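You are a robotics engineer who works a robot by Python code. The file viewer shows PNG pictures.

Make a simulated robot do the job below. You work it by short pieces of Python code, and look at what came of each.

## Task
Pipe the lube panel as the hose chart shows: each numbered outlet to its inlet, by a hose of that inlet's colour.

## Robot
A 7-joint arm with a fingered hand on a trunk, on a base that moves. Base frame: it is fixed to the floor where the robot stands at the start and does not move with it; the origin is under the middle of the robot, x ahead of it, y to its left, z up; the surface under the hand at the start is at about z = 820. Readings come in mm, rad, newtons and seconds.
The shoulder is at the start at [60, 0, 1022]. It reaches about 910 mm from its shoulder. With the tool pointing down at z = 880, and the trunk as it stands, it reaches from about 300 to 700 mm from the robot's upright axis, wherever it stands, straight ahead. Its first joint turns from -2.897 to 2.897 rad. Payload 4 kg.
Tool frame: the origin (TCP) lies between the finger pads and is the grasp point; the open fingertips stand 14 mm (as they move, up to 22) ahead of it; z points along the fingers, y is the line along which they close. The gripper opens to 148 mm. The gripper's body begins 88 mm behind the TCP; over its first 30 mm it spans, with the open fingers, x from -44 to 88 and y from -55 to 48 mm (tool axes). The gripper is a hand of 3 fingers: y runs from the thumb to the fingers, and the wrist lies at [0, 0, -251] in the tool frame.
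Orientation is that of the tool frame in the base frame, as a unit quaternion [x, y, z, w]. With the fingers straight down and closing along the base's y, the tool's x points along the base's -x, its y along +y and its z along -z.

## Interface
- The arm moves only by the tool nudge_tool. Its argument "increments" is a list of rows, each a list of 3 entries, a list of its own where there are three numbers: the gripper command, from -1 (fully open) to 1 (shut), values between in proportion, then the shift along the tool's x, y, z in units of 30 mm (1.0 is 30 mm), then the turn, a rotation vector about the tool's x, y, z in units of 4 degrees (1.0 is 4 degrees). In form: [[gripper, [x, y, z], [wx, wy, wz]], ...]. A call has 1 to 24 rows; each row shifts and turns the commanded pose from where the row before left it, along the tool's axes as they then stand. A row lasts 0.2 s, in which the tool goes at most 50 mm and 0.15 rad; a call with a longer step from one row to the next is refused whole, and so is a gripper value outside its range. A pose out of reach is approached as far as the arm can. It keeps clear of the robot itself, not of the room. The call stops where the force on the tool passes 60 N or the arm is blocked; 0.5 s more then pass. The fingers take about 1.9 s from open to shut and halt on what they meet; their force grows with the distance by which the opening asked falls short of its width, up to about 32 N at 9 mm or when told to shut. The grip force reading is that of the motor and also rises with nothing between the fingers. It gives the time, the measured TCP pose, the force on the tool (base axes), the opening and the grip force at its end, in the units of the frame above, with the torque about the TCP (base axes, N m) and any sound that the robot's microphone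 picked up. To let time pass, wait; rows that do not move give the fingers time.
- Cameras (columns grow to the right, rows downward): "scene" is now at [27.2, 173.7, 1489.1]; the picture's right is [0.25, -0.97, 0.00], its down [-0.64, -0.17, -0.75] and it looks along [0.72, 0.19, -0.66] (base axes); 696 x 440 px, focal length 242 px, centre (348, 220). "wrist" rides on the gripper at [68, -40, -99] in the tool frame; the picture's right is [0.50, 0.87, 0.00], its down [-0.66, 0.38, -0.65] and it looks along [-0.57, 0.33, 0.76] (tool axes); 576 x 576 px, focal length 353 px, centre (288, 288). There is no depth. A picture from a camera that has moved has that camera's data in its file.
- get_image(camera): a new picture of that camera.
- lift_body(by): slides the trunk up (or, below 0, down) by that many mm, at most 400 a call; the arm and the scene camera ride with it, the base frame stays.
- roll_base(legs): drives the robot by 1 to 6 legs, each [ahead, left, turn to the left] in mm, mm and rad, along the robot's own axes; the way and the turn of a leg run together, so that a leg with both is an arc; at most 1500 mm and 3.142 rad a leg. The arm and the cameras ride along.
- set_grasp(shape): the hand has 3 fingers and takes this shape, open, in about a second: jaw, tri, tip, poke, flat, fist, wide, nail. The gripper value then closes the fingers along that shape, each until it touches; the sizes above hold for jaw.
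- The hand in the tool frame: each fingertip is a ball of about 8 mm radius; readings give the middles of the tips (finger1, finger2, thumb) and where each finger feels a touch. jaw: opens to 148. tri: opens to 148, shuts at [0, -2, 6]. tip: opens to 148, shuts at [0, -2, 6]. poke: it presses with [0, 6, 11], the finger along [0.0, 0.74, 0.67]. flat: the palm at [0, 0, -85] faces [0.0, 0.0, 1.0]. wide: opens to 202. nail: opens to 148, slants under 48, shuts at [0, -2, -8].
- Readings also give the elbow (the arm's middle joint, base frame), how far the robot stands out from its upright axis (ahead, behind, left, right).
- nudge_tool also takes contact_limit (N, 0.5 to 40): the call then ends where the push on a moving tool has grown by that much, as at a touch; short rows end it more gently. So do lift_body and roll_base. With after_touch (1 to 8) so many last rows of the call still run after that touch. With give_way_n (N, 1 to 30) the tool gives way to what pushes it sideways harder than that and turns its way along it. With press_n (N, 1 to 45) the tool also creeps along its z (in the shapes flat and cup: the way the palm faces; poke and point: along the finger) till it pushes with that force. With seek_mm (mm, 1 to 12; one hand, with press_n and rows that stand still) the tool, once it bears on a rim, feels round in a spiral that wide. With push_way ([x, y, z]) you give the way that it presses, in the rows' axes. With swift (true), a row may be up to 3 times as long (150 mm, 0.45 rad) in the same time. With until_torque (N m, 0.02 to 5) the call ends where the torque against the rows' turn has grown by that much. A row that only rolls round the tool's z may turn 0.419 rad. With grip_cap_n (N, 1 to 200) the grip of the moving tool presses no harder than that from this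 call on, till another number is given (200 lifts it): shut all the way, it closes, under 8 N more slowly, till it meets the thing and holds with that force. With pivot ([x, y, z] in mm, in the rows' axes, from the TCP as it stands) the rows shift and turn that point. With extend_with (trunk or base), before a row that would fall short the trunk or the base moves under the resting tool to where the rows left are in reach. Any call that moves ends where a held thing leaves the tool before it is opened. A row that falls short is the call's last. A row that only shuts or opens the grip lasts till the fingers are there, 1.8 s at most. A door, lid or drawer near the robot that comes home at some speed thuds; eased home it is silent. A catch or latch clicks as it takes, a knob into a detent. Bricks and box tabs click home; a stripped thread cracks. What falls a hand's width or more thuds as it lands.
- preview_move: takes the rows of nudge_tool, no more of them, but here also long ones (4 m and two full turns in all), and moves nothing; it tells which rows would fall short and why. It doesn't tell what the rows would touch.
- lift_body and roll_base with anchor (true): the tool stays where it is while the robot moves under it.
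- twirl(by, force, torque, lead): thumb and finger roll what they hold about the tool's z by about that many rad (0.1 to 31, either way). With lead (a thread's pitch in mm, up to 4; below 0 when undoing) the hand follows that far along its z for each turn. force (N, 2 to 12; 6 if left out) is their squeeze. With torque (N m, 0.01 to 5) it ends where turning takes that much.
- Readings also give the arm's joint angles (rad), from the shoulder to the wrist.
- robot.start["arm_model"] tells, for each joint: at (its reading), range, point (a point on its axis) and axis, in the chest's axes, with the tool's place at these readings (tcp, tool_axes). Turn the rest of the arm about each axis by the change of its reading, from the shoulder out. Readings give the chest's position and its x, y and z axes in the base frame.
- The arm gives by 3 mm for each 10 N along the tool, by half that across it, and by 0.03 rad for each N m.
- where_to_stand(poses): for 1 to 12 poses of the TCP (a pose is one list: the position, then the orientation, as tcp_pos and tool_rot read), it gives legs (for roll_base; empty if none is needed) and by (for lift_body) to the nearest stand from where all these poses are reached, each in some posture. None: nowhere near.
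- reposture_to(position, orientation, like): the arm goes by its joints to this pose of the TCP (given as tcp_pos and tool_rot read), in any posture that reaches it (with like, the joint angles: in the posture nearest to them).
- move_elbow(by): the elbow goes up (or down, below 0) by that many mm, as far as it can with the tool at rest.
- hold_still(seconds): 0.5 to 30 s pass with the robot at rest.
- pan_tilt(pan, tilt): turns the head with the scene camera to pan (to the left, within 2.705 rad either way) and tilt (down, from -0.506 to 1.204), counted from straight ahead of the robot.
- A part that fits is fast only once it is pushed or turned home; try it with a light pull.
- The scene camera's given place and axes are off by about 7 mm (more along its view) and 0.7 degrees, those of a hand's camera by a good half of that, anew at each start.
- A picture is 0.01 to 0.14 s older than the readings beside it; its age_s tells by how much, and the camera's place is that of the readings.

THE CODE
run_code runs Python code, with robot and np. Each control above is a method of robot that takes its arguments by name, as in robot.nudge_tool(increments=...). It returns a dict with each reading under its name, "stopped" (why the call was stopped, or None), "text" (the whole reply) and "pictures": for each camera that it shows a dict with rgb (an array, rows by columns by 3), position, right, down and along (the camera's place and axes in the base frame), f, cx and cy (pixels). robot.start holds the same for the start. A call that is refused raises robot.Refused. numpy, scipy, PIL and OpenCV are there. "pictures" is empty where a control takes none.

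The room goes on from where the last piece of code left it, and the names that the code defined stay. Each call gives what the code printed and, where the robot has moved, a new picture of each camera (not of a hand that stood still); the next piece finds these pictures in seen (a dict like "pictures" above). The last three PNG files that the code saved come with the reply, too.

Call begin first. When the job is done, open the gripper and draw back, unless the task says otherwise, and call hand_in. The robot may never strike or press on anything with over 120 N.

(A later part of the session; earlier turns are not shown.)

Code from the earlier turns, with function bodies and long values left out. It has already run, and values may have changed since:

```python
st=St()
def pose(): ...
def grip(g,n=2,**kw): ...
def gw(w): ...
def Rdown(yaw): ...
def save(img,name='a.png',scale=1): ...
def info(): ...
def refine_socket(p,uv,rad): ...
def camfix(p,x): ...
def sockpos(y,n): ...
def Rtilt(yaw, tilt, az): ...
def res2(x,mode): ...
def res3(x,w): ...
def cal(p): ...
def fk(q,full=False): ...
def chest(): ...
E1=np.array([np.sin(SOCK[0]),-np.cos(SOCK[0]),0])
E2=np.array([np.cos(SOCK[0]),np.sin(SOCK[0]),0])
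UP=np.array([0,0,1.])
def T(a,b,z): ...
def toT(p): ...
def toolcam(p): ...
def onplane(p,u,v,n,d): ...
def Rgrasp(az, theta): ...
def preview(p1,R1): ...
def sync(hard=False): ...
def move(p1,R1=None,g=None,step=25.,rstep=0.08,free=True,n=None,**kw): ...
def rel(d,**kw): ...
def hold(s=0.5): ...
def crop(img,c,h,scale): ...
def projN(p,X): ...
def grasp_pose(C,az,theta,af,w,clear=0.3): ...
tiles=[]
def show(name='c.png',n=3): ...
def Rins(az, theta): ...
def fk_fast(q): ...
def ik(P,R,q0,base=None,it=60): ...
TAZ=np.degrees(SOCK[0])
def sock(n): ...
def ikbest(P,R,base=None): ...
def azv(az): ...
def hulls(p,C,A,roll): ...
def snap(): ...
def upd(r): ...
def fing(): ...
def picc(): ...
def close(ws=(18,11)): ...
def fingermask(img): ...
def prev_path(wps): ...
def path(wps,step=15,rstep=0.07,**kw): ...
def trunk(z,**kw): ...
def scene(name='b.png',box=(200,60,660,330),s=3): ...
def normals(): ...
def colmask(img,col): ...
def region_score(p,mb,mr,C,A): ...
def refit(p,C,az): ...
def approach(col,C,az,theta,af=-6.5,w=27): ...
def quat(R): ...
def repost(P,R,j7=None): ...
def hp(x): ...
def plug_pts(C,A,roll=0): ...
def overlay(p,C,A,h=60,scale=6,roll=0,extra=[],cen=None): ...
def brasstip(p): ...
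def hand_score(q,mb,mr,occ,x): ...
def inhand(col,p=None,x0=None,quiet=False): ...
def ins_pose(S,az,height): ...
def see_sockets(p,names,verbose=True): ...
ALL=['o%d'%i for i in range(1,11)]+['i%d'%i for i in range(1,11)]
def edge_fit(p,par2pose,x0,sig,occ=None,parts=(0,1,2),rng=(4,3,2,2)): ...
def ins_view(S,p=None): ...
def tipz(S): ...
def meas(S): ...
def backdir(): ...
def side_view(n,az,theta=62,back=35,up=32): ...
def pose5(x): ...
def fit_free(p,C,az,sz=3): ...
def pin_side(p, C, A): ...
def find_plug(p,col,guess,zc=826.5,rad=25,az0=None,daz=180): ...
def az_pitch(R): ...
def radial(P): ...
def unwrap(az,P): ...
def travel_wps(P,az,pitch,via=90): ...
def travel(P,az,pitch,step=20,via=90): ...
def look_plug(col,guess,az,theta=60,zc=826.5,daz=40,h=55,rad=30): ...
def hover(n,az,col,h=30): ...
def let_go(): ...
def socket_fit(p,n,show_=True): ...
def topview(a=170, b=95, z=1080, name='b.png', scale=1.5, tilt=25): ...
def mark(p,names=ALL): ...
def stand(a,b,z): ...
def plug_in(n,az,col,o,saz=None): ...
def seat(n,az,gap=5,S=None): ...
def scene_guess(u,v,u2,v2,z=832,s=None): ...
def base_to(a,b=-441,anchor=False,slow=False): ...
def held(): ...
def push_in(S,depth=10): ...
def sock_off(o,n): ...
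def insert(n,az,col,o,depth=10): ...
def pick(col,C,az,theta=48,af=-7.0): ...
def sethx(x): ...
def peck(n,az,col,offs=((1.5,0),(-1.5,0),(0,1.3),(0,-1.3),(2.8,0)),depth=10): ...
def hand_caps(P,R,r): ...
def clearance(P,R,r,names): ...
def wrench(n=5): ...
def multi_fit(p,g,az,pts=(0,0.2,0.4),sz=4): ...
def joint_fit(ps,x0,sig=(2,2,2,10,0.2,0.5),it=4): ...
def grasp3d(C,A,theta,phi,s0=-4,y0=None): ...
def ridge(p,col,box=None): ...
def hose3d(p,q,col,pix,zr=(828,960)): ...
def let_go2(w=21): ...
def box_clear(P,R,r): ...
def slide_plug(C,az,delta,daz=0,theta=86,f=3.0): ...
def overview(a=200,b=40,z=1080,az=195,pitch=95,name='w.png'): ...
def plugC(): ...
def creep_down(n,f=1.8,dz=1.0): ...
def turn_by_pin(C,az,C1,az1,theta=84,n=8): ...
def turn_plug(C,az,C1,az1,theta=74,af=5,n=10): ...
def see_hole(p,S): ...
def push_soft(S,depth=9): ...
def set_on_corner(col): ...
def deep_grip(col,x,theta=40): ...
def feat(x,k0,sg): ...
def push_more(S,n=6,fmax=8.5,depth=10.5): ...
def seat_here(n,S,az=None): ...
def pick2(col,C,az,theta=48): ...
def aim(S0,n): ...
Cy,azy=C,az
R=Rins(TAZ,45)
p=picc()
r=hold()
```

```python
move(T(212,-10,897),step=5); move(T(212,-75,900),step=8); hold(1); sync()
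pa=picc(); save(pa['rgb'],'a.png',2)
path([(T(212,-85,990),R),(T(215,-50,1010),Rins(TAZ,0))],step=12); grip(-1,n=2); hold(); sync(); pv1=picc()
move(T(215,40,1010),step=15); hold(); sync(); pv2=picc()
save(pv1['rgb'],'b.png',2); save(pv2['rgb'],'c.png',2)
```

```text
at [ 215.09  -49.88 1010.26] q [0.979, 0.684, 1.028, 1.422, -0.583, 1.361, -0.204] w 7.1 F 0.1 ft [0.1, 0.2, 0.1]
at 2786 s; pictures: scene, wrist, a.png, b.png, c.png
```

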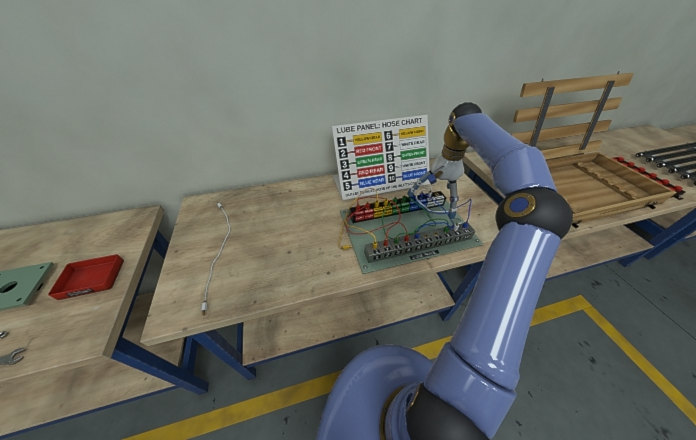

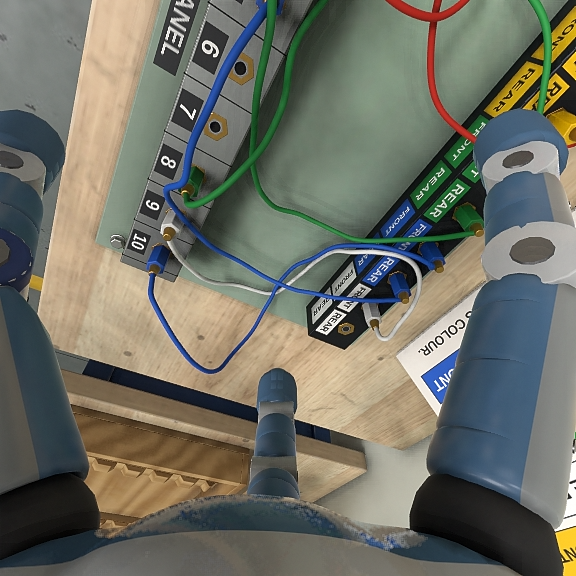

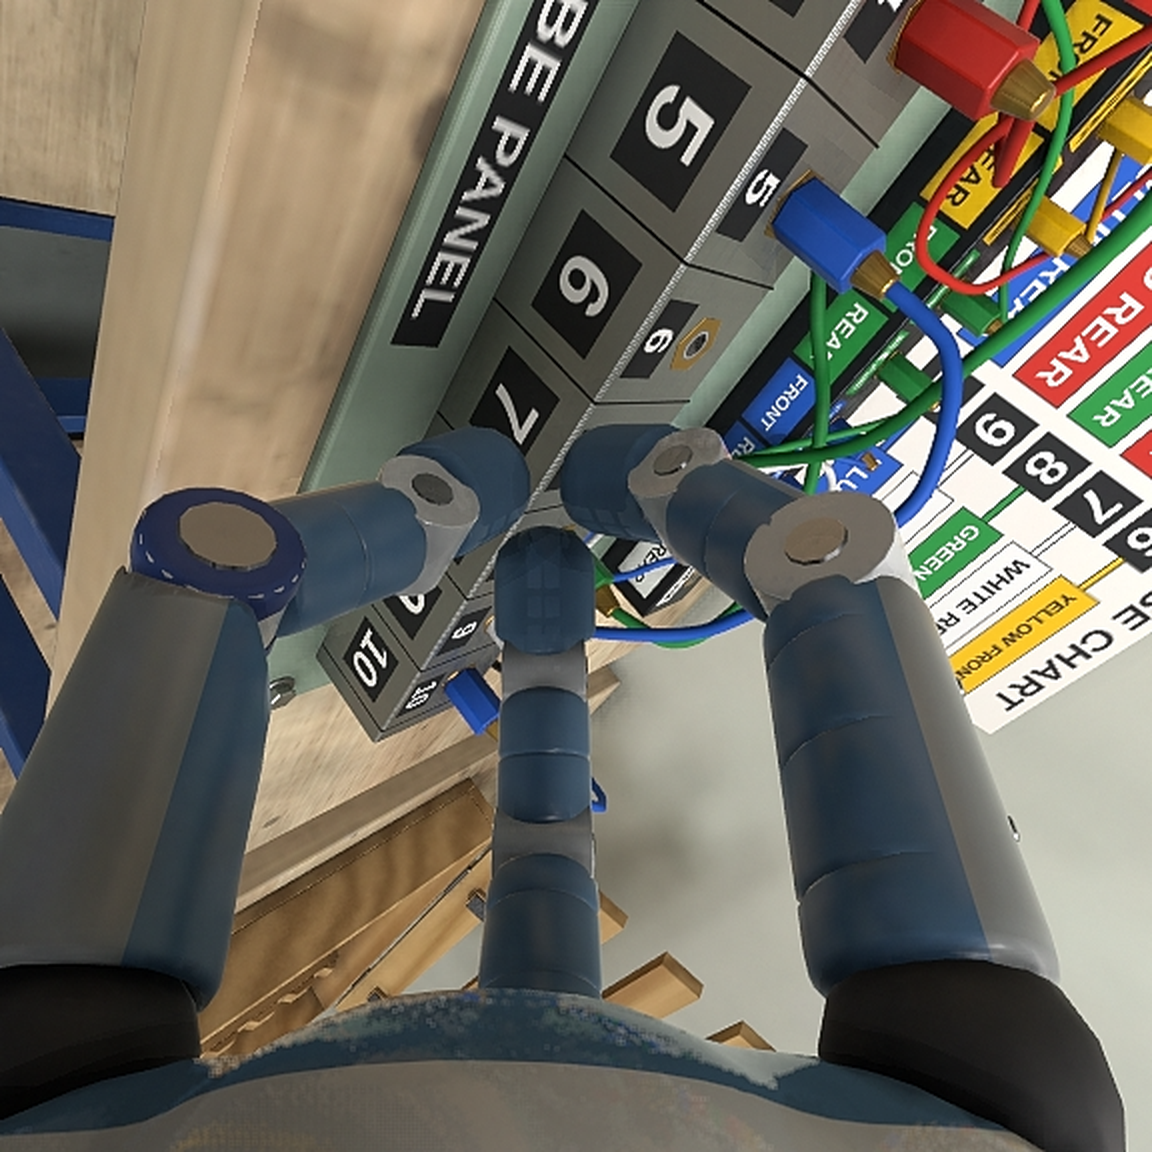

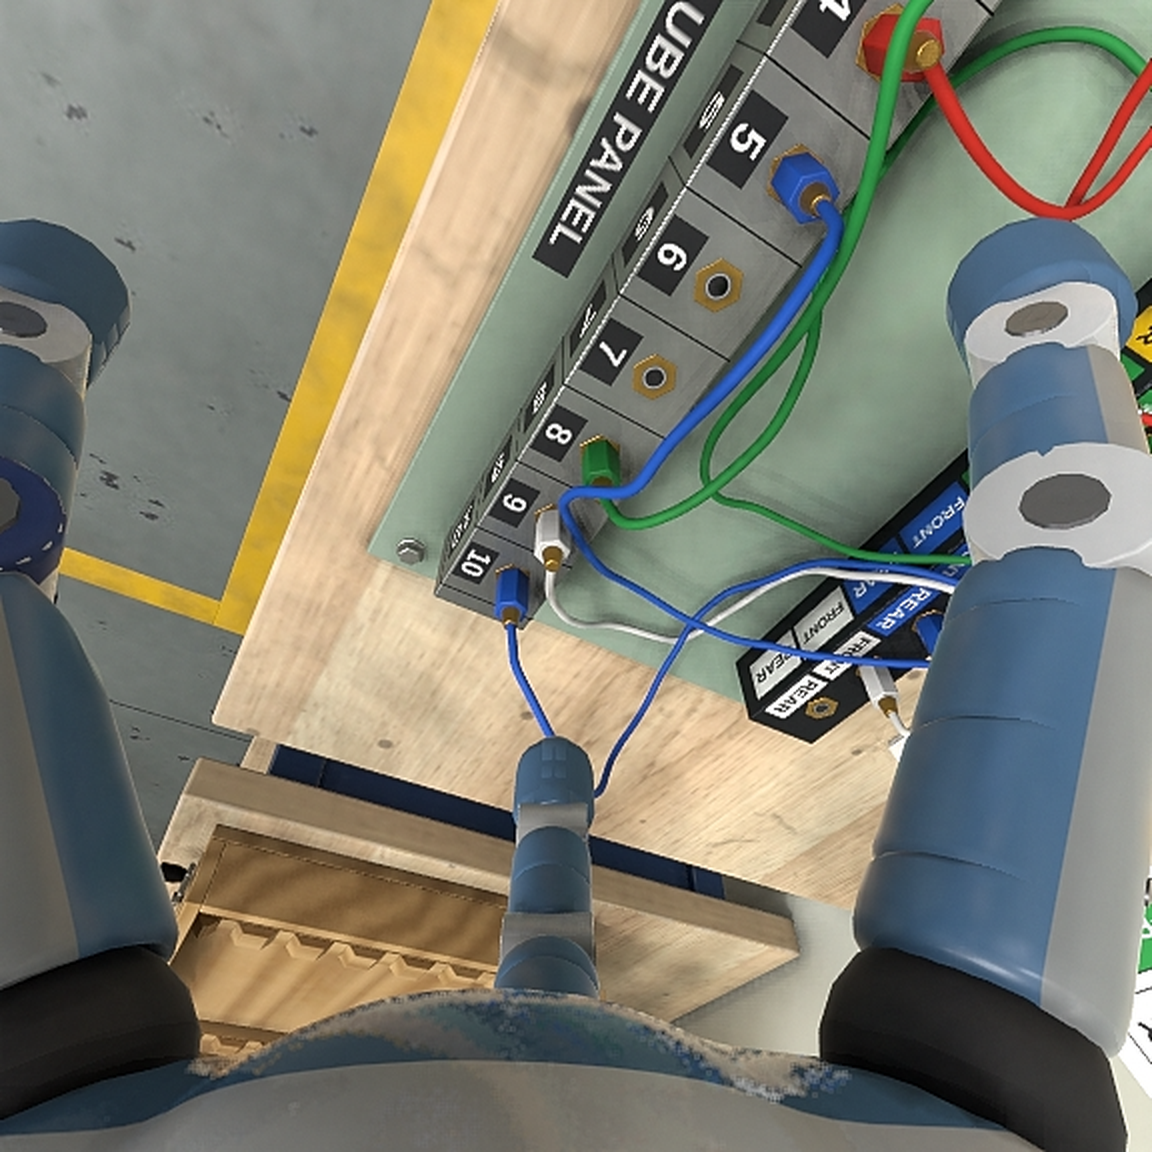

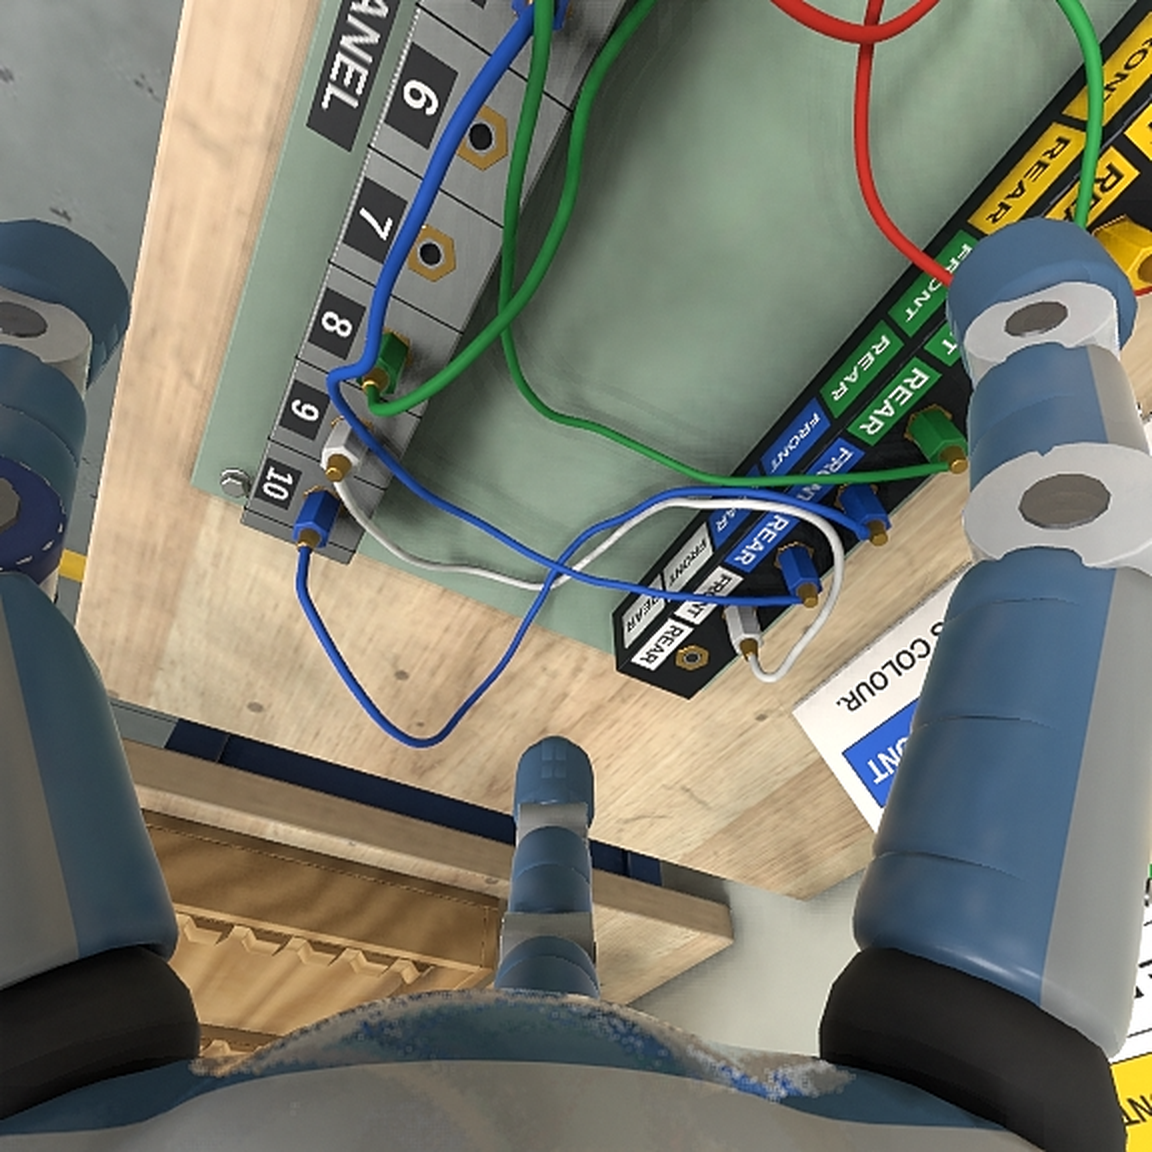

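```python
print('blue'); hb=hose3d(pv2,pv1,'b',[(260,12),(243,38),(225,70),(210,100),(197,130),(188,160),(183,182),(167,192),(180,218),(210,246)],zr=(860,990))
print('green'); hg=hose3d(pv2,pv1,'g',[(271,10),(267,40),(258,75),(255,110),(252,140),(256,180)],zr=(850,990))
```

```text
blue
(np.float64(259.5), np.float64(16.5)) [159.22  -0.39 920.07] 2.8
(np.float64(247.5), np.float64(34.5)) [166.88  -1.92 925.4 ] 2.8
(np.float64(222.5), np.float64(74.5)) [184.05  -4.82 934.58] 3.3
(np.float64(210.5), np.float64(104.5)) [198.41  -4.9  932.68] 3.2
(np.float64(196.5), np.float64(132.5)) [214.52  -6.23 929.84] 2.7
(np.float64(188.5), np.float64(157.5)) [229.84  -5.55 926.52] 2.5
(np.float64(181.5), np.float64(183.5)) [250.56  -4.32 917.31] 2.2
(np.float64(167.5), np.float64(188.5)) [266.53 -11.48 902.02] 2.4
(np.float64(184.5), np.float64(219.5)) [298.16   5.44 878.15] 1.6
(np.float64(206.5), np.float64(242.5)) [315.97  28.27 868.52] 1.2
green
(np.float64(271.5), np.float64(14.5)) [156.04   3.76 919.8 ] 3.2
(np.float64(268.5), np.float64(38.5)) [164.41   6.68 917.51] 3.5
(np.float64(261.5), np.float64(72.5)) [178.17  10.14 915.47] 3.1
(np.float64(255.5), np.float64(108.5)) [190.54  14.09 928.51] 2.5
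(np.float64(253.5), np.float64(137.5)) [204.28  19.59 924.5 ] 2.3
(np.float64(255.5), np.float64(176.5)) [234.44  33.89 895.47] 2.3
at 2786 s; pictures: none, as the robot has not moved
```

```python
move(T(200,20,1070),step=15); grip(gw(40),n=2)
base_to(-400,-520)
tiles.clear()
travel(T(-150,30,1000),275,70)
C,az=look_plug('y',Cy,azy,theta=56,h=60)
pick2('y',C,az,48); show()
```

```text
base [-400.91 -522.38] 0.003 tcp [-109.23   20.37 1069.4 ] q [0.675, 0.798, 0.963, 0.96, -0.627, 1.637, -0.206]
at [-150.24   30.19 1000.  ] q [0.616, 0.799, 1.054, 1.354, -1.023, 1.496, -1.176] w 39.6 F 0.1 ft [-0.4, 0.5, 0.2]
at [-91.13  57.91 886.54] q [0.487, 0.988, 0.831, 1.377, -1.349, 1.335, -1.091] w 39.6 F 0.0 ft [-0.3, 0.8, -0.4]
plug y T [-82.48  56.45 826.5 ] az 280.5 score 0.89 pin 0.80/0.00 edge 0.22 n 132
at [-86.97  56.65 862.04] q [0.424, 1.03, 0.757, 1.417, -1.48, 1.349, -0.953] w 25.8 F 0.0 ft [0.0, 0.1, -0.6]
  refit [0.18 0.97 0.  ] daz 0.0 edge 0.27 n 136
STOPPED: stopped in row 7: the force on the tool changed by as much as was asked; the commanded pose now lies on the ro
  contact dz 0.8 [[11.4, 11.8, 15.9], [-12.2, 12.4, 14.4], None]
  w 4.8 F 4.8 [[11.8, 4.6, 6.2], [-12.0, 5.3, 4.6], [-0.1, -7.1, 5.7]] touch [[7.4, 6.8, 7.9], [-5.8, 5.8, 8.5], [0.5, -2.8, 9.0]] ft [0.3, 0.5, 2.3] [510.7, 24.7, 839.7]
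  w 2.7 F 8.0 [[9.8, 3.7, 6.4], [-10.4, 4.0, 4.9], [0.0, -2.4, 4.0]] touch [[4.6, 4.8, 8.6], [-4.5, 4.5, 7.6], None] ft [-0.2, 1.0, 0.1] [510.2, 24.3, 853.3]
inhand [-0.35  4.15 12.31 43.07 -0.64  0.29] tip [ -0.63 -12.92  30.57] edge 0.23 n 49 fingers s -4.7 h 4.8
Traceback (most recent call last):
  File "code232", line 7, in <module>
    pick2('y',C,az,48); show()
    ~~~~~^^^^^^^^^^^^^
  File "code203", line 8, in pick2
    try: pick(col,C,az,theta)
         ~~~~^^^^^^^^^^^^^^^^
  File "code84", line 32, in pick
    if t[0] is None or t[1] is None or st.r['finger_force']<9: show(); raise RuntimeError('not held well')
                                                                       ^^^^^^^^^^^^^^^^^^^^^^^^^^^^^^^^^^^
RuntimeError: not held well
at 2817 s; pictures: scene, wrist, c.png
```

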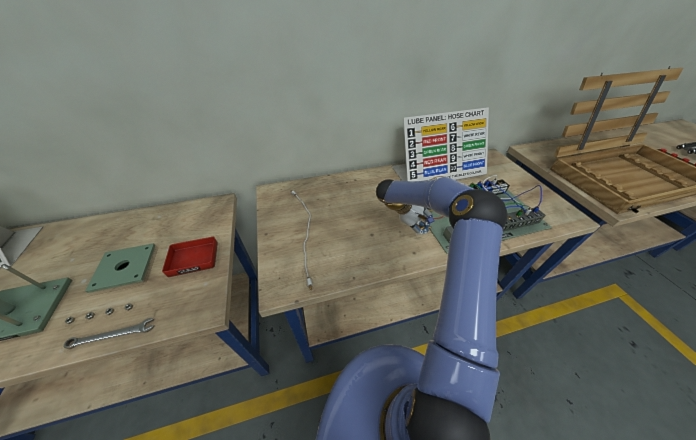

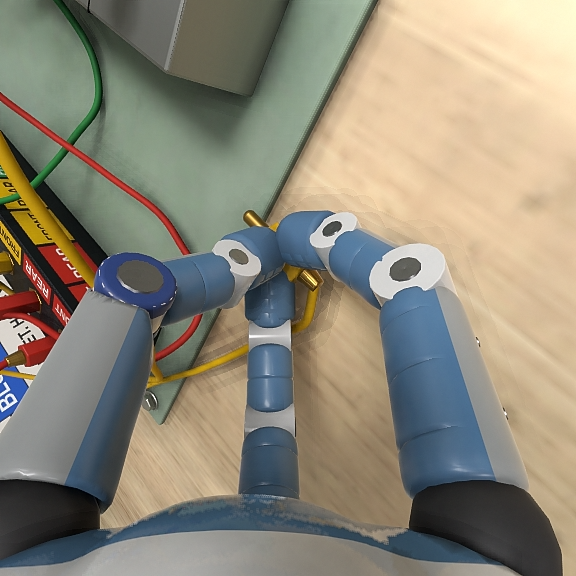

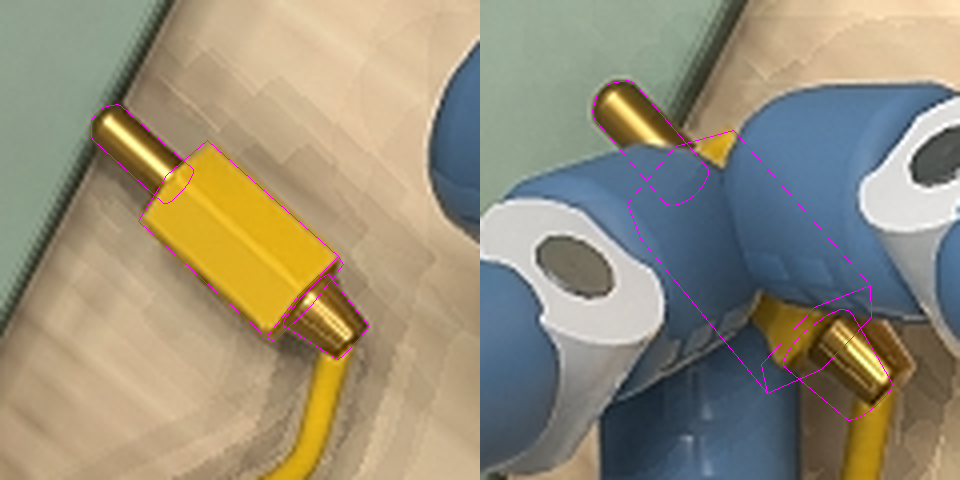

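```python
C1=T(-105,42,826.5); az1=258
P,R=grasp_pose(C1,az1,48,-7,20)
move(st.cp-UP*8-E1*6,step=2); fing()
path([(P+UP*6,R)],step=3,rstep=0.03); fing(); snap()
r=move(P+UP*1,step=1.5,contact_limit=2.5,free=False)
grip(gw(26),n=4,grip_cap_n=3); move(st.cp+UP*25,step=5)
C,az=look_plug('y',C1,az1,theta=56,h=55); show()
```

```text
w 2.7 F 8.2 [[9.8, 3.7, 6.4], [-10.4, 4.0, 4.9], [0.0, -2.4, 4.0]] touch [[5.4, 5.4, 8.6], [-4.6, 5.0, 7.9], None] ft [0.2, 0.4, 0.0] [508.9, 30.3, 845.1]
at [-109.14   44.2   845.16] q [0.278, 1.166, 0.689, 1.114, -1.292, 1.581, -0.798] w 2.8 F 8.4 ft [-0.6, -0.4, 0.0]
  w 2.8 F 8.4 [[10.6, 3.7, 4.7], [-10.4, 4.0, 4.9], [0.0, -2.4, 4.0]] touch [[5.7, 4.8, 9.5], [-3.9, 5.0, 7.7], None] ft [-0.6, -0.4, 0.0] [492.4, 42.1, 846.0]
STOPPED: stopped in row 4: the force on the tool changed by as much as was asked; the commanded pose now lies on the ro
at [-111.78   44.91  881.67] q [0.379, 1.077, 0.792, 1.162, -1.222, 1.557, -0.855] w 27.5 F 0.2 ft [0.3, -0.1, 0.0]
plug y T [-104.78   41.53  826.5 ] az 260.8 score 0.87 pin 0.67/0.20 edge 0.07 n 134
at 2829 s; pictures: scene, wrist, c.png
```

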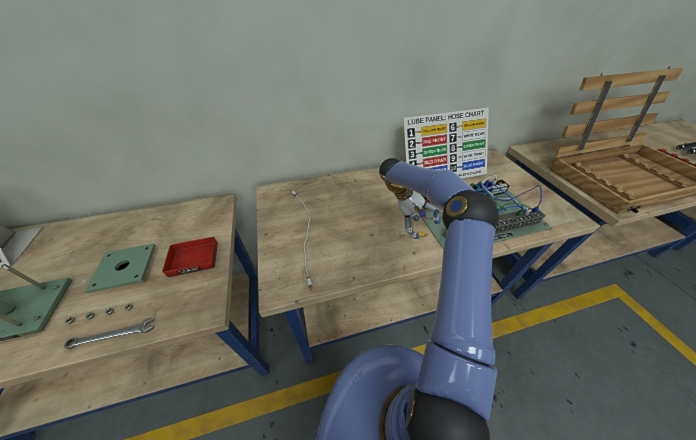

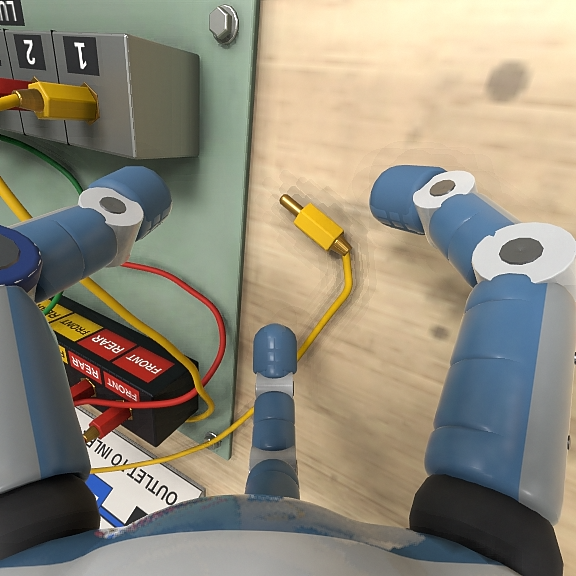

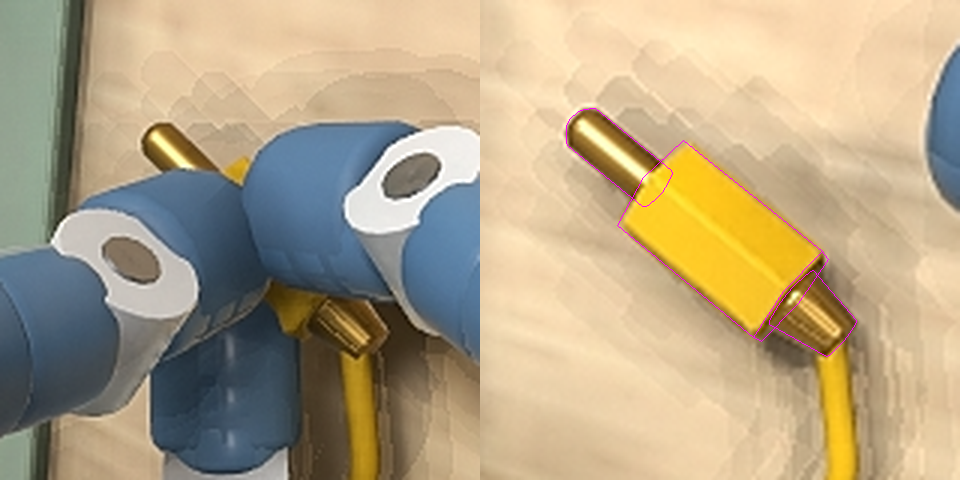

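```python
try: pick2('y',C,az,48)
except RuntimeError as e: print('ERR',e)
if tiles: show()
```

```text
at [-108.87   43.25  861.7 ] q [0.307, 1.117, 0.714, 1.18, -1.306, 1.564, -0.817] w 25.5 F 0.0 ft [0.6, -0.6, -0.2]
  refit [0.59 0.92 0.  ] daz -0.2 edge 0.24 n 139
STOPPED: stopped in row 8: the force on the tool changed by as much as was asked; the commanded pose now lies on the ro
  contact dz 0.3 [[12.4, 12.4, 15.1], [-11.9, 11.9, 14.9], None]
  w 7.3 F 5.0 [[12.3, 5.5, 5.3], [-11.4, 5.0, 6.2], [-0.1, -6.1, 5.2]] touch [[7.0, 7.4, 8.3], [-6.0, 7.1, 8.0], [0.2, -1.7, 9.8]] ft [0.6, 0.0, 3.3] [493.1, 42.1, 838.7]
STOPPED: stopped in row 7: the held thing left the tool; the commanded pose is now the measured one
  w 6.4 F 8.5 [[10.0, 5.1, 4.4], [-9.1, 4.3, 5.1], [-0.2, -3.8, 3.1]] touch [[5.6, 5.8, 8.5], [-6.0, 5.6, 9.4], None] ft [0.0, -0.6, 0.8] [492.9, 41.8, 853.5]
inhand [ 0.21  2.85 12.79 44.94  1.24  0.18] tip [  0.75 -14.81  30.48] edge 0.38 n 57 fingers s -7.0 h 4.4
at 2848 s; pictures: scene, wrist, c.png
```

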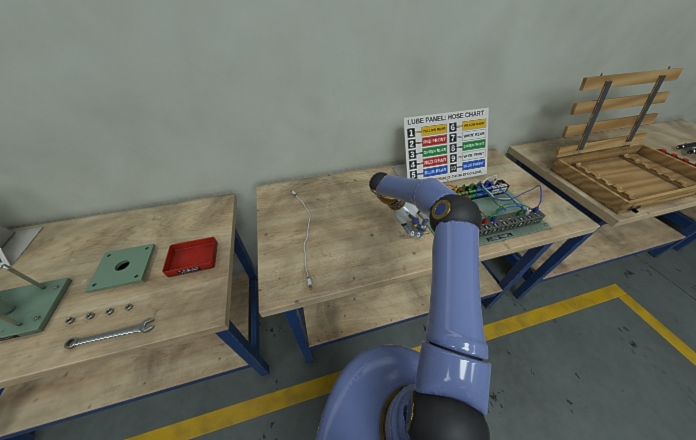

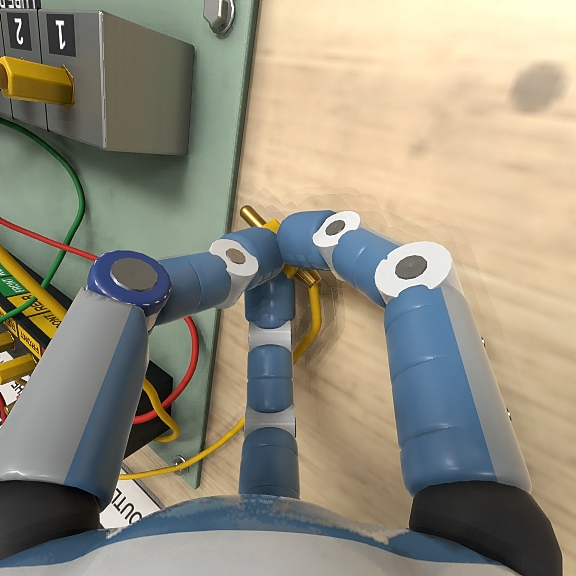

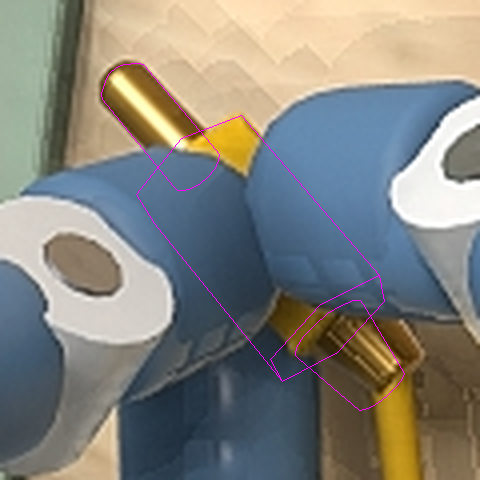

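```python
p=picc()
for x0 in ([0.2,5.5,14,52,0,0],[0.2,4.5,14,56,0,0.2]): inhand('y',p,x0=np.array(x0,float))
move(st.cp+UP*25-E1*10,step=3); hold(1.5); fing(); sync(); inhand('y',x0=st.hx); show()
```

```text
inhand [-0.01  3.93 15.58 49.51 -0.15 -0.01] tip [ -0.07 -15.08  31.81] edge 0.20 n 67 fingers s -7.6 h 7.7
inhand [ 0.02  2.96 14.09 57.    0.55  0.4 ] tip [  0.26 -18.    27.71] edge 0.44 n 63 fingers s -6.5 h 6.9
  w 6.4 F 8.6 [[10.0, 5.1, 4.4], [-9.1, 4.3, 5.1], [-0.2, -3.8, 3.1]] touch [[5.7, 6.2, 8.9], [-5.7, 5.2, 9.6], None] ft [-0.4, 0.5, -0.2] [490.9, 51.0, 878.4]
inhand [-0.06  3.35 13.91 54.05 -0.96  0.47] tip [ -0.48 -16.89  28.59] edge 0.38 n 58 fingers s -6.5 h 6.6
at 2851 s; pictures: scene, wrist, c.png
```

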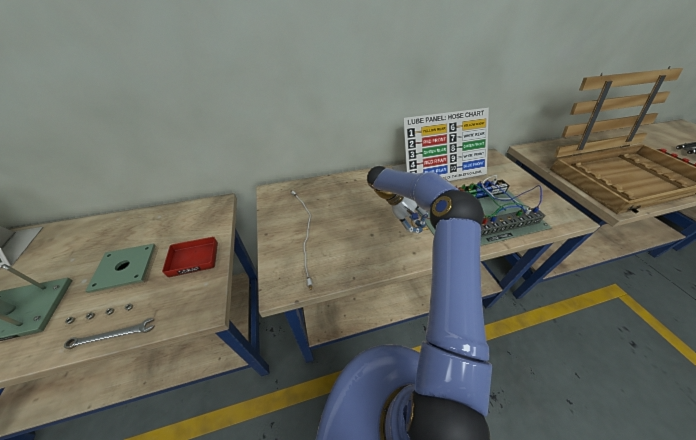

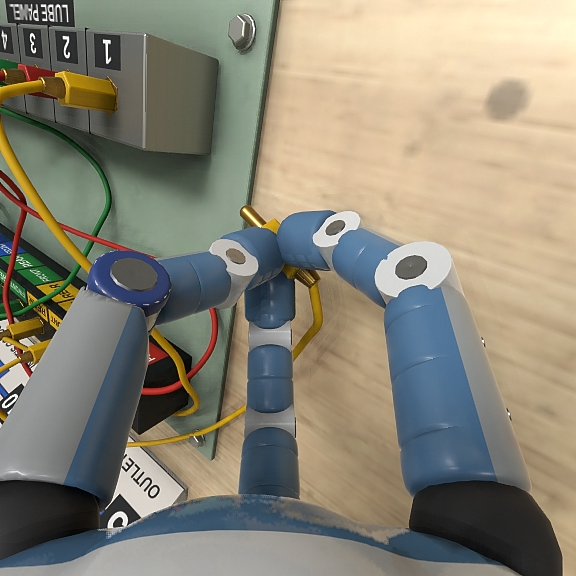

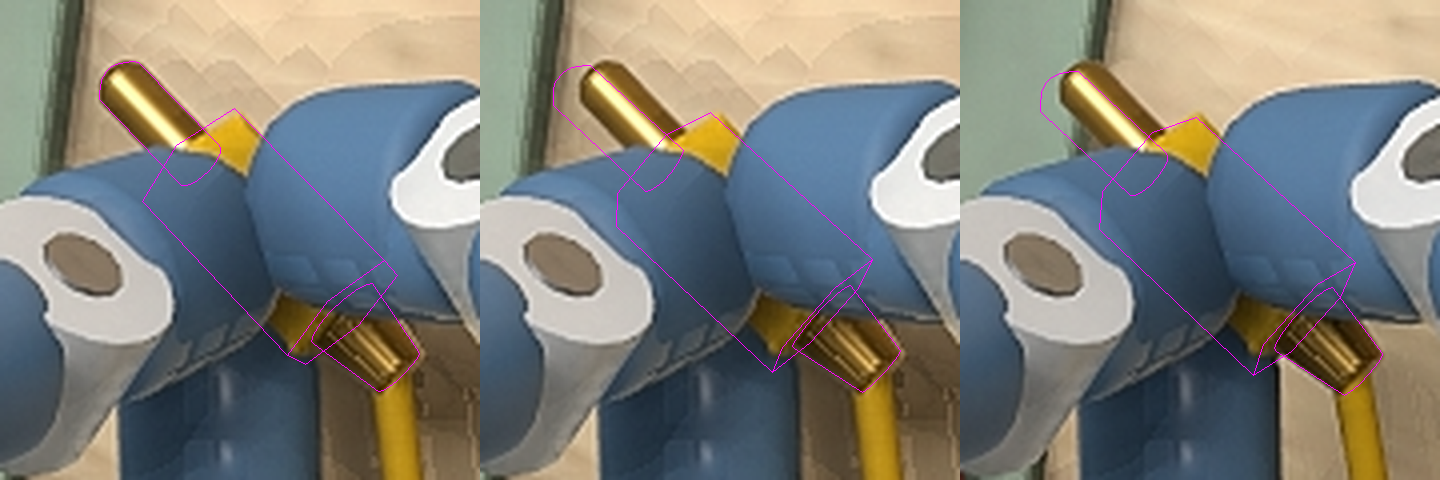

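```python
sethx(np.array([-0.01,3.93,15.58,49.51,-0.15,-0.01]))
C1=T(-112,18,826.5); az1=243
P,R=grasp_pose(C1,az1,48,-7,20); print(ikbest(P,R),ikbest(P+UP*45,Rgrasp(az1,56)))
path([(P+UP*7,R)],step=4,rstep=0.03); fing()
r=move(P+UP*1,step=1.5,contact_limit=2.5,free=False)
grip(gw(26),n=4,grip_cap_n=3); move(st.cp+UP*25,step=5)
C,az=look_plug('y',C1,az1,theta=56,h=50)
try: pick2('y',C,az,47)
except RuntimeError as e: print('ERR',e)
if tiles: show()
```

```text
(array([-0.15,  1.14, -0.26,  0.99, -0.41,  1.4 , -0.95]), 0, 0.6) (array([-0.1 ,  0.98, -0.22,  1.08, -0.36,  1.36, -1.02]), 0, 0.64)
at [-115.27   21.12  845.62] q [0.269, 1.21, 0.681, 1.004, -1.182, 1.703, -0.663] w 6.1 F 8.7 ft [0.2, -0.5, -0.3]
  w 6.1 F 8.7 [[9.6, 4.6, 5.0], [-9.1, 4.3, 5.1], [-0.2, -3.8, 3.1]] touch [[6.3, 5.9, 9.6], [-5.9, 4.3, 8.8], None] ft [0.2, -0.5, -0.3] [468.6, 41.0, 844.3]
at [-118.03   23.26  876.64] q [0.367, 1.105, 0.773, 1.096, -1.124, 1.653, -0.677] w 26.6 F 0.0 ft [0.0, 1.1, 0.6]
plug y T [-110.13   16.43  826.5 ] az 241.5 score 0.86 pin 0.80/0.60 edge 0.12 n 138
at [-113.66   19.68  862.03] q [0.267, 1.194, 0.686, 0.977, -1.175, 1.747, -0.679] w 26.5 F 0.0 ft [0.7, 0.4, 0.1]
  refit [-1.25  1.14  0.  ] daz 0.3 edge 0.26 n 129
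STOPPED: stopped in row 8: the force on the tool changed by as much as was asked; the commanded pose now lies on the ro
  contact dz 0.1 [[12.1, 11.6, 15.2], [-10.9, 10.6, 14.4], None]
  w 5.8 F 4.9 [[11.6, 5.2, 5.7], [-12.4, 5.2, 5.8], [0.1, -7.3, 4.7]] touch [[6.9, 7.3, 7.8], [-7.1, 5.9, 8.1], [0.0, -2.7, 9.7]] ft [0.4, -0.7, 4.0] [465.8, 41.4, 839.3]
  w 5.7 F 11.6 [[9.4, 4.0, 5.1], [-11.4, 3.9, 4.9], [-0.4, -3.2, 2.8]] touch [[6.6, 5.8, 9.0], [-5.8, 4.6, 10.3], [-0.3, 0.6, 5.7]] ft [-0.5, -0.7, -0.3] [465.8, 38.5, 852.1]
inhand [-0.59  4.45 15.16 47.95  0.52 -0.02] tip [ -0.37 -14.12  31.9 ] edge 0.21 n 64 fingers s -6.4 h 7.9
at 2876 s; pictures: scene, wrist, c.png
```

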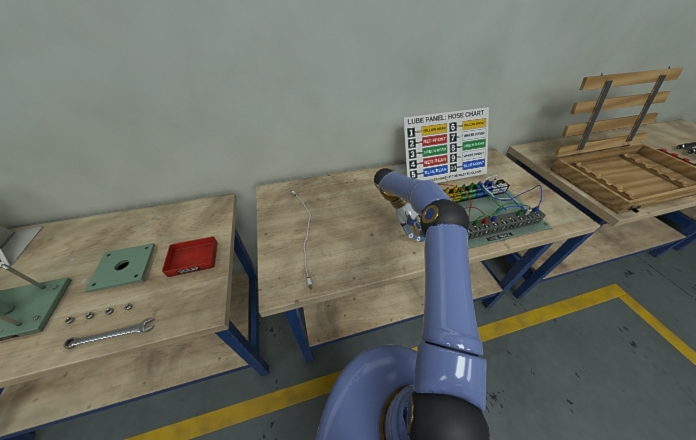

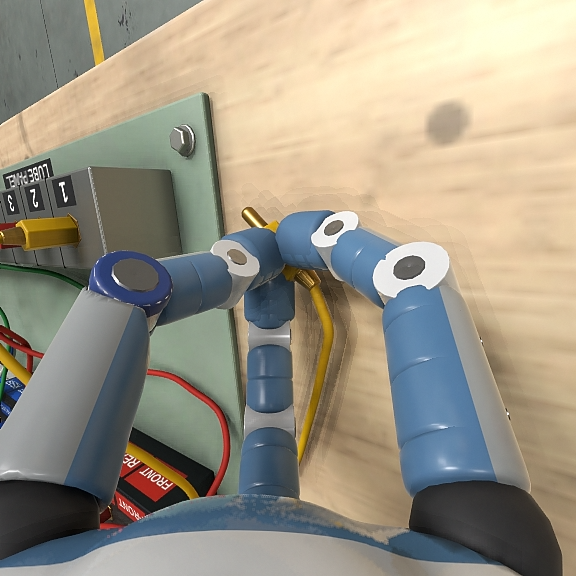

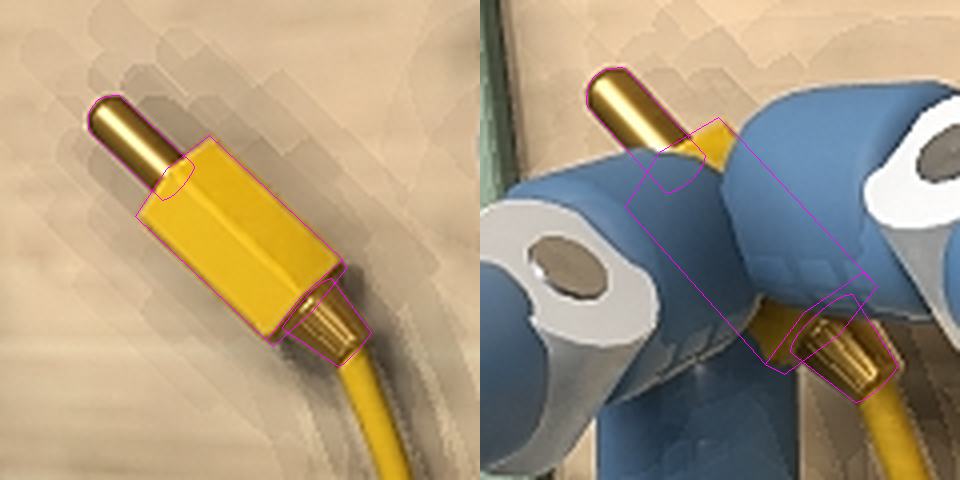

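```python
path([(T(-125,50,920),Rgrasp(238,62)),(T(-115,75,1000),Rgrasp(220,92))],step=8,rstep=0.06); held()
path([(T(-60,75,1045),Rgrasp(205,122))],step=8,rstep=0.06); held(); hold(); sync()
inhand('y',x0=st.hx); fing(); show()
s=scene('b.png',(360,140,580,280),5)
```

```text
at [-115.12   74.93 1000.36] q [0.585, 0.979, 1.004, 0.878, -0.756, 1.553, -0.578] w 5.7 F 12.7 ft [-0.4, 0.1, -0.9]
at [ -59.99   75.24 1044.94] q [1.061, 0.867, 1.203, 1.276, -0.546, 0.988, -0.471] w 5.7 F 11.7 ft [-0.3, 0.0, -0.5]
inhand [-0.52  4.7  15.01 49.37  0.81 -0.  ] tip [ -0.17 -14.27  31.29] edge 0.24 n 67 fingers s -6.0 h 8.1
  w 5.7 F 12.2 [[9.4, 4.0, 5.1], [-11.4, 3.9, 4.9], [-0.4, -3.2, 2.8]] touch [[6.8, 5.8, 8.3], [-6.4, 4.4, 10.0], [-0.5, -0.5, 6.5]] ft [-0.3, -0.4, -0.9] [536.0, 2.2, 1044.5]
at 2883 s; pictures: scene, wrist, c.png, b.png
```

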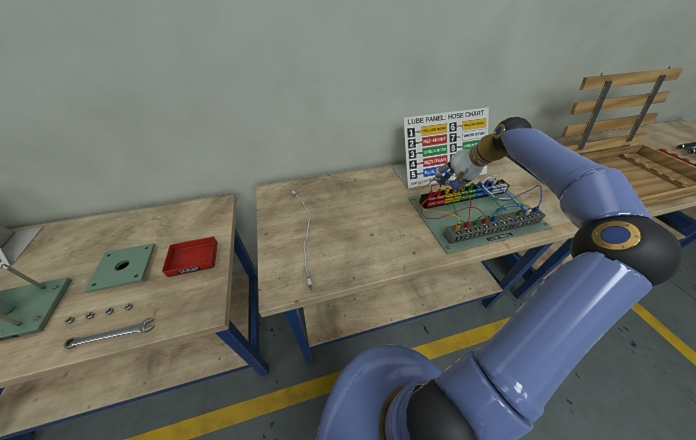

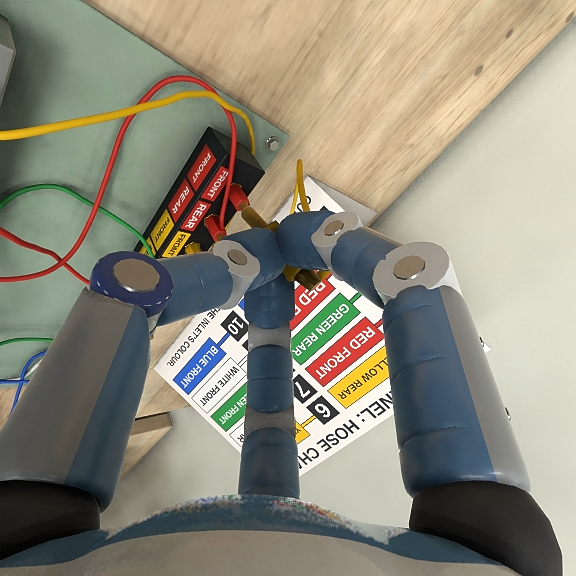

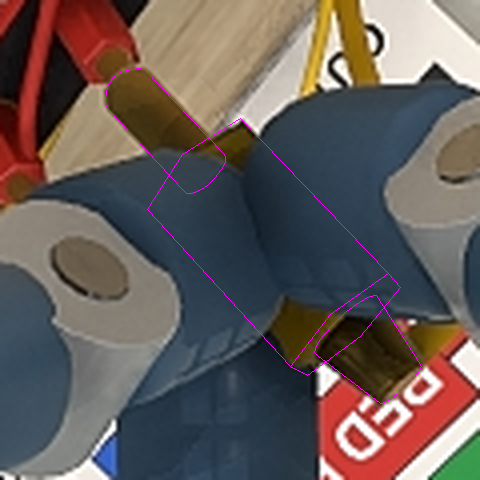

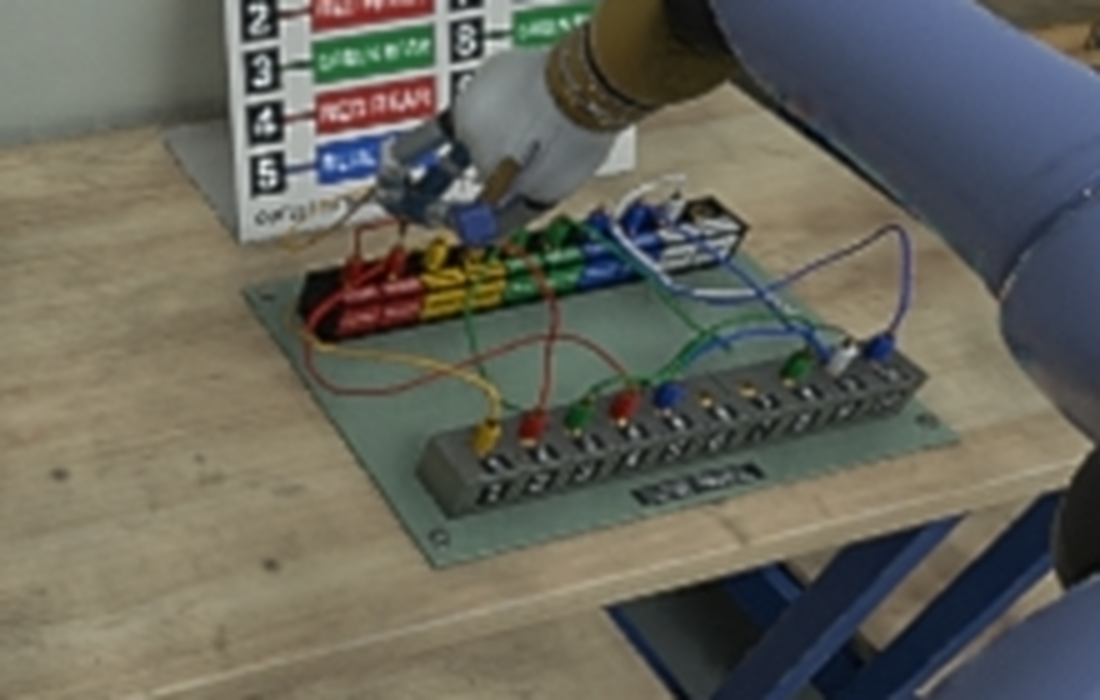

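```python
base_to(-250,-520); held()
S0=sock('o6'); az=TAZ+3
P,R=ins_pose(S0,az,120); print(toT(P))
path([(T(45,30,1025),R)],step=8,rstep=0.06); held()
base_to(-100,-520); held()
P,R=ins_pose(S0-E2*35,az,100)
path([(P,R)],step=8); held(); hold(); sync()
inhand('y',x0=st.hx); fing(); show()
s=scene('b.png',(330,160,530,300),6)
```

```text
base [-249.76 -519.73] 0.001 tcp [  91.59   76.14 1044.4 ] q [1.061, 0.869, 1.203, 1.276, -0.548, 0.988, -0.473]
[ 190.15  -14.47 1020.04]
at [  44.92   30.26 1024.75] q [1.471, 0.745, 1.354, 1.925, -0.503, 0.321, -0.382] w 5.6 F 12.4 ft [-1.1, -0.1, 0.1]
base [-102.8  -521.31] 0.002 tcp [ 195.47   24.59 1025.9 ] q [1.468, 0.738, 1.349, 1.925, -0.503, 0.319, -0.379]
at [ 190.04  -49.4  1000.07] q [1.745, 0.773, 1.471, 2.145, -0.517, 0.265, -0.464] w 5.6 F 11.6 ft [0.2, 0.7, -0.3]
inhand [-0.58  4.82 14.93 49.96  0.73 -0.03] tip [ -0.26 -14.31  31.01] edge 0.23 n 66 fingers s -5.7 h 8.2
  w 5.6 F 11.7 [[9.4, 4.0, 5.1], [-11.4, 3.9, 4.9], [-0.4, -3.2, 2.8]] touch [[6.0, 5.0, 10.0], [-5.9, 4.4, 10.2], [0.6, 0.4, 5.5]] ft [-0.5, -0.4, -0.3] [482.1, -272.2, 1000.2]
at 2893 s; pictures: scene, wrist, c.png, b.png
```

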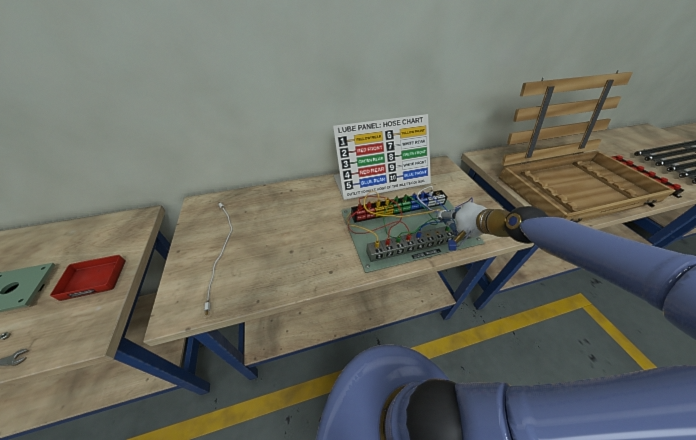

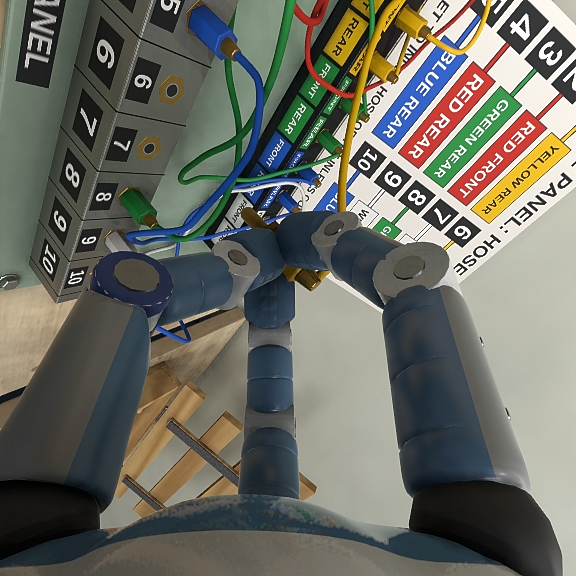

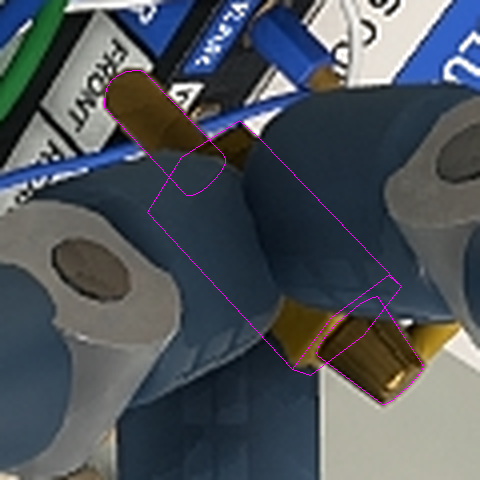

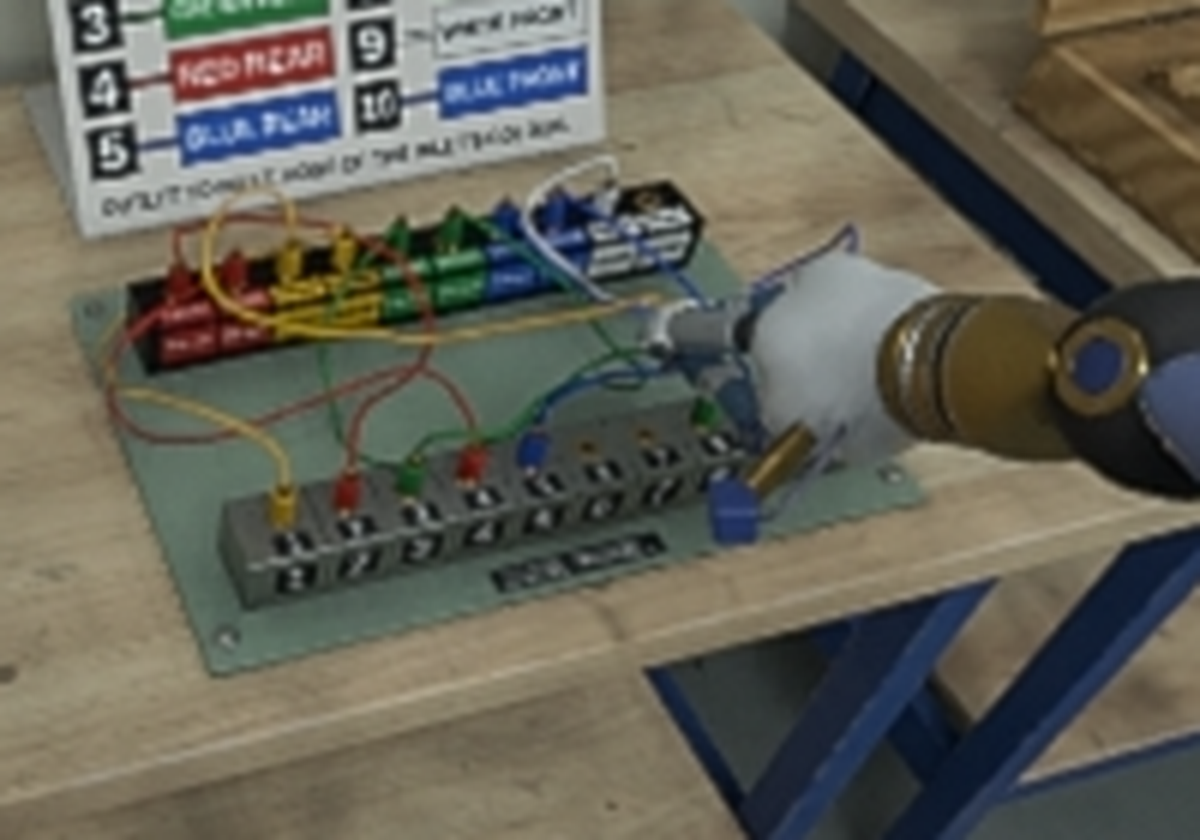

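```python
P,R=ins_pose(S0-E2*24,az,50); P2,_=ins_pose(S0-E2*20,az,16)
path([(P,R),(P2,R)],step=6); held(); r=hold(); print(r['mean force']); sync()
inhand('y',x0=st.hx); see_sockets(picc(),ALL)
P,R=ins_pose(S0,az,8); move(P,R,step=3); r=hold(); print(r['mean force']); sync()
inhand('y',x0=st.hx); fing()
P,R=ins_pose(S0,az,7); move(P,R,step=2); hold(); sync()
S=aim(S0,'o6'); print('S-S0',toT(S)-toT(S0)); st.S=S
show()
```

```text
at [190.31 -34.44 915.7 ] q [1.524, 0.831, 1.159, 2.176, -0.588, 0.021, -0.483] w 5.6 F 12.0 ft [0.0, 0.3, 0.9]
[0.21, -0.12, -0.15]
inhand [-0.54  4.89 14.9  50.1   0.88 -0.02] tip [ -0.16 -14.28  30.93] edge 0.22 n 66 fingers s -5.6 h 8.2
sockets {'o6': [1.0, 0.75]}
[-0.47, 0.14, -0.01]
inhand [-0.52  4.84 14.81 50.37  0.97 -0.01] tip [ -0.1  -14.41  30.75] edge 0.20 n 66 fingers s -5.6 h 8.1
  w 5.6 F 12.1 [[9.4, 4.0, 5.1], [-11.4, 3.9, 4.9], [-0.4, -3.2, 2.8]] touch [[6.1, 5.7, 9.8], [-6.0, 4.9, 10.3], [0.3, 0.0, 6.1]] ft [-0.3, 0.0, 0.6] [514.6, -261.9, 907.6]
  hole corr 0.93  a 0.75 b 0.25  along 0.58 lateral -0.53
S-S0 [0.78 0.3  0.  ]
at 2901 s; pictures: scene, wrist, c.png
```

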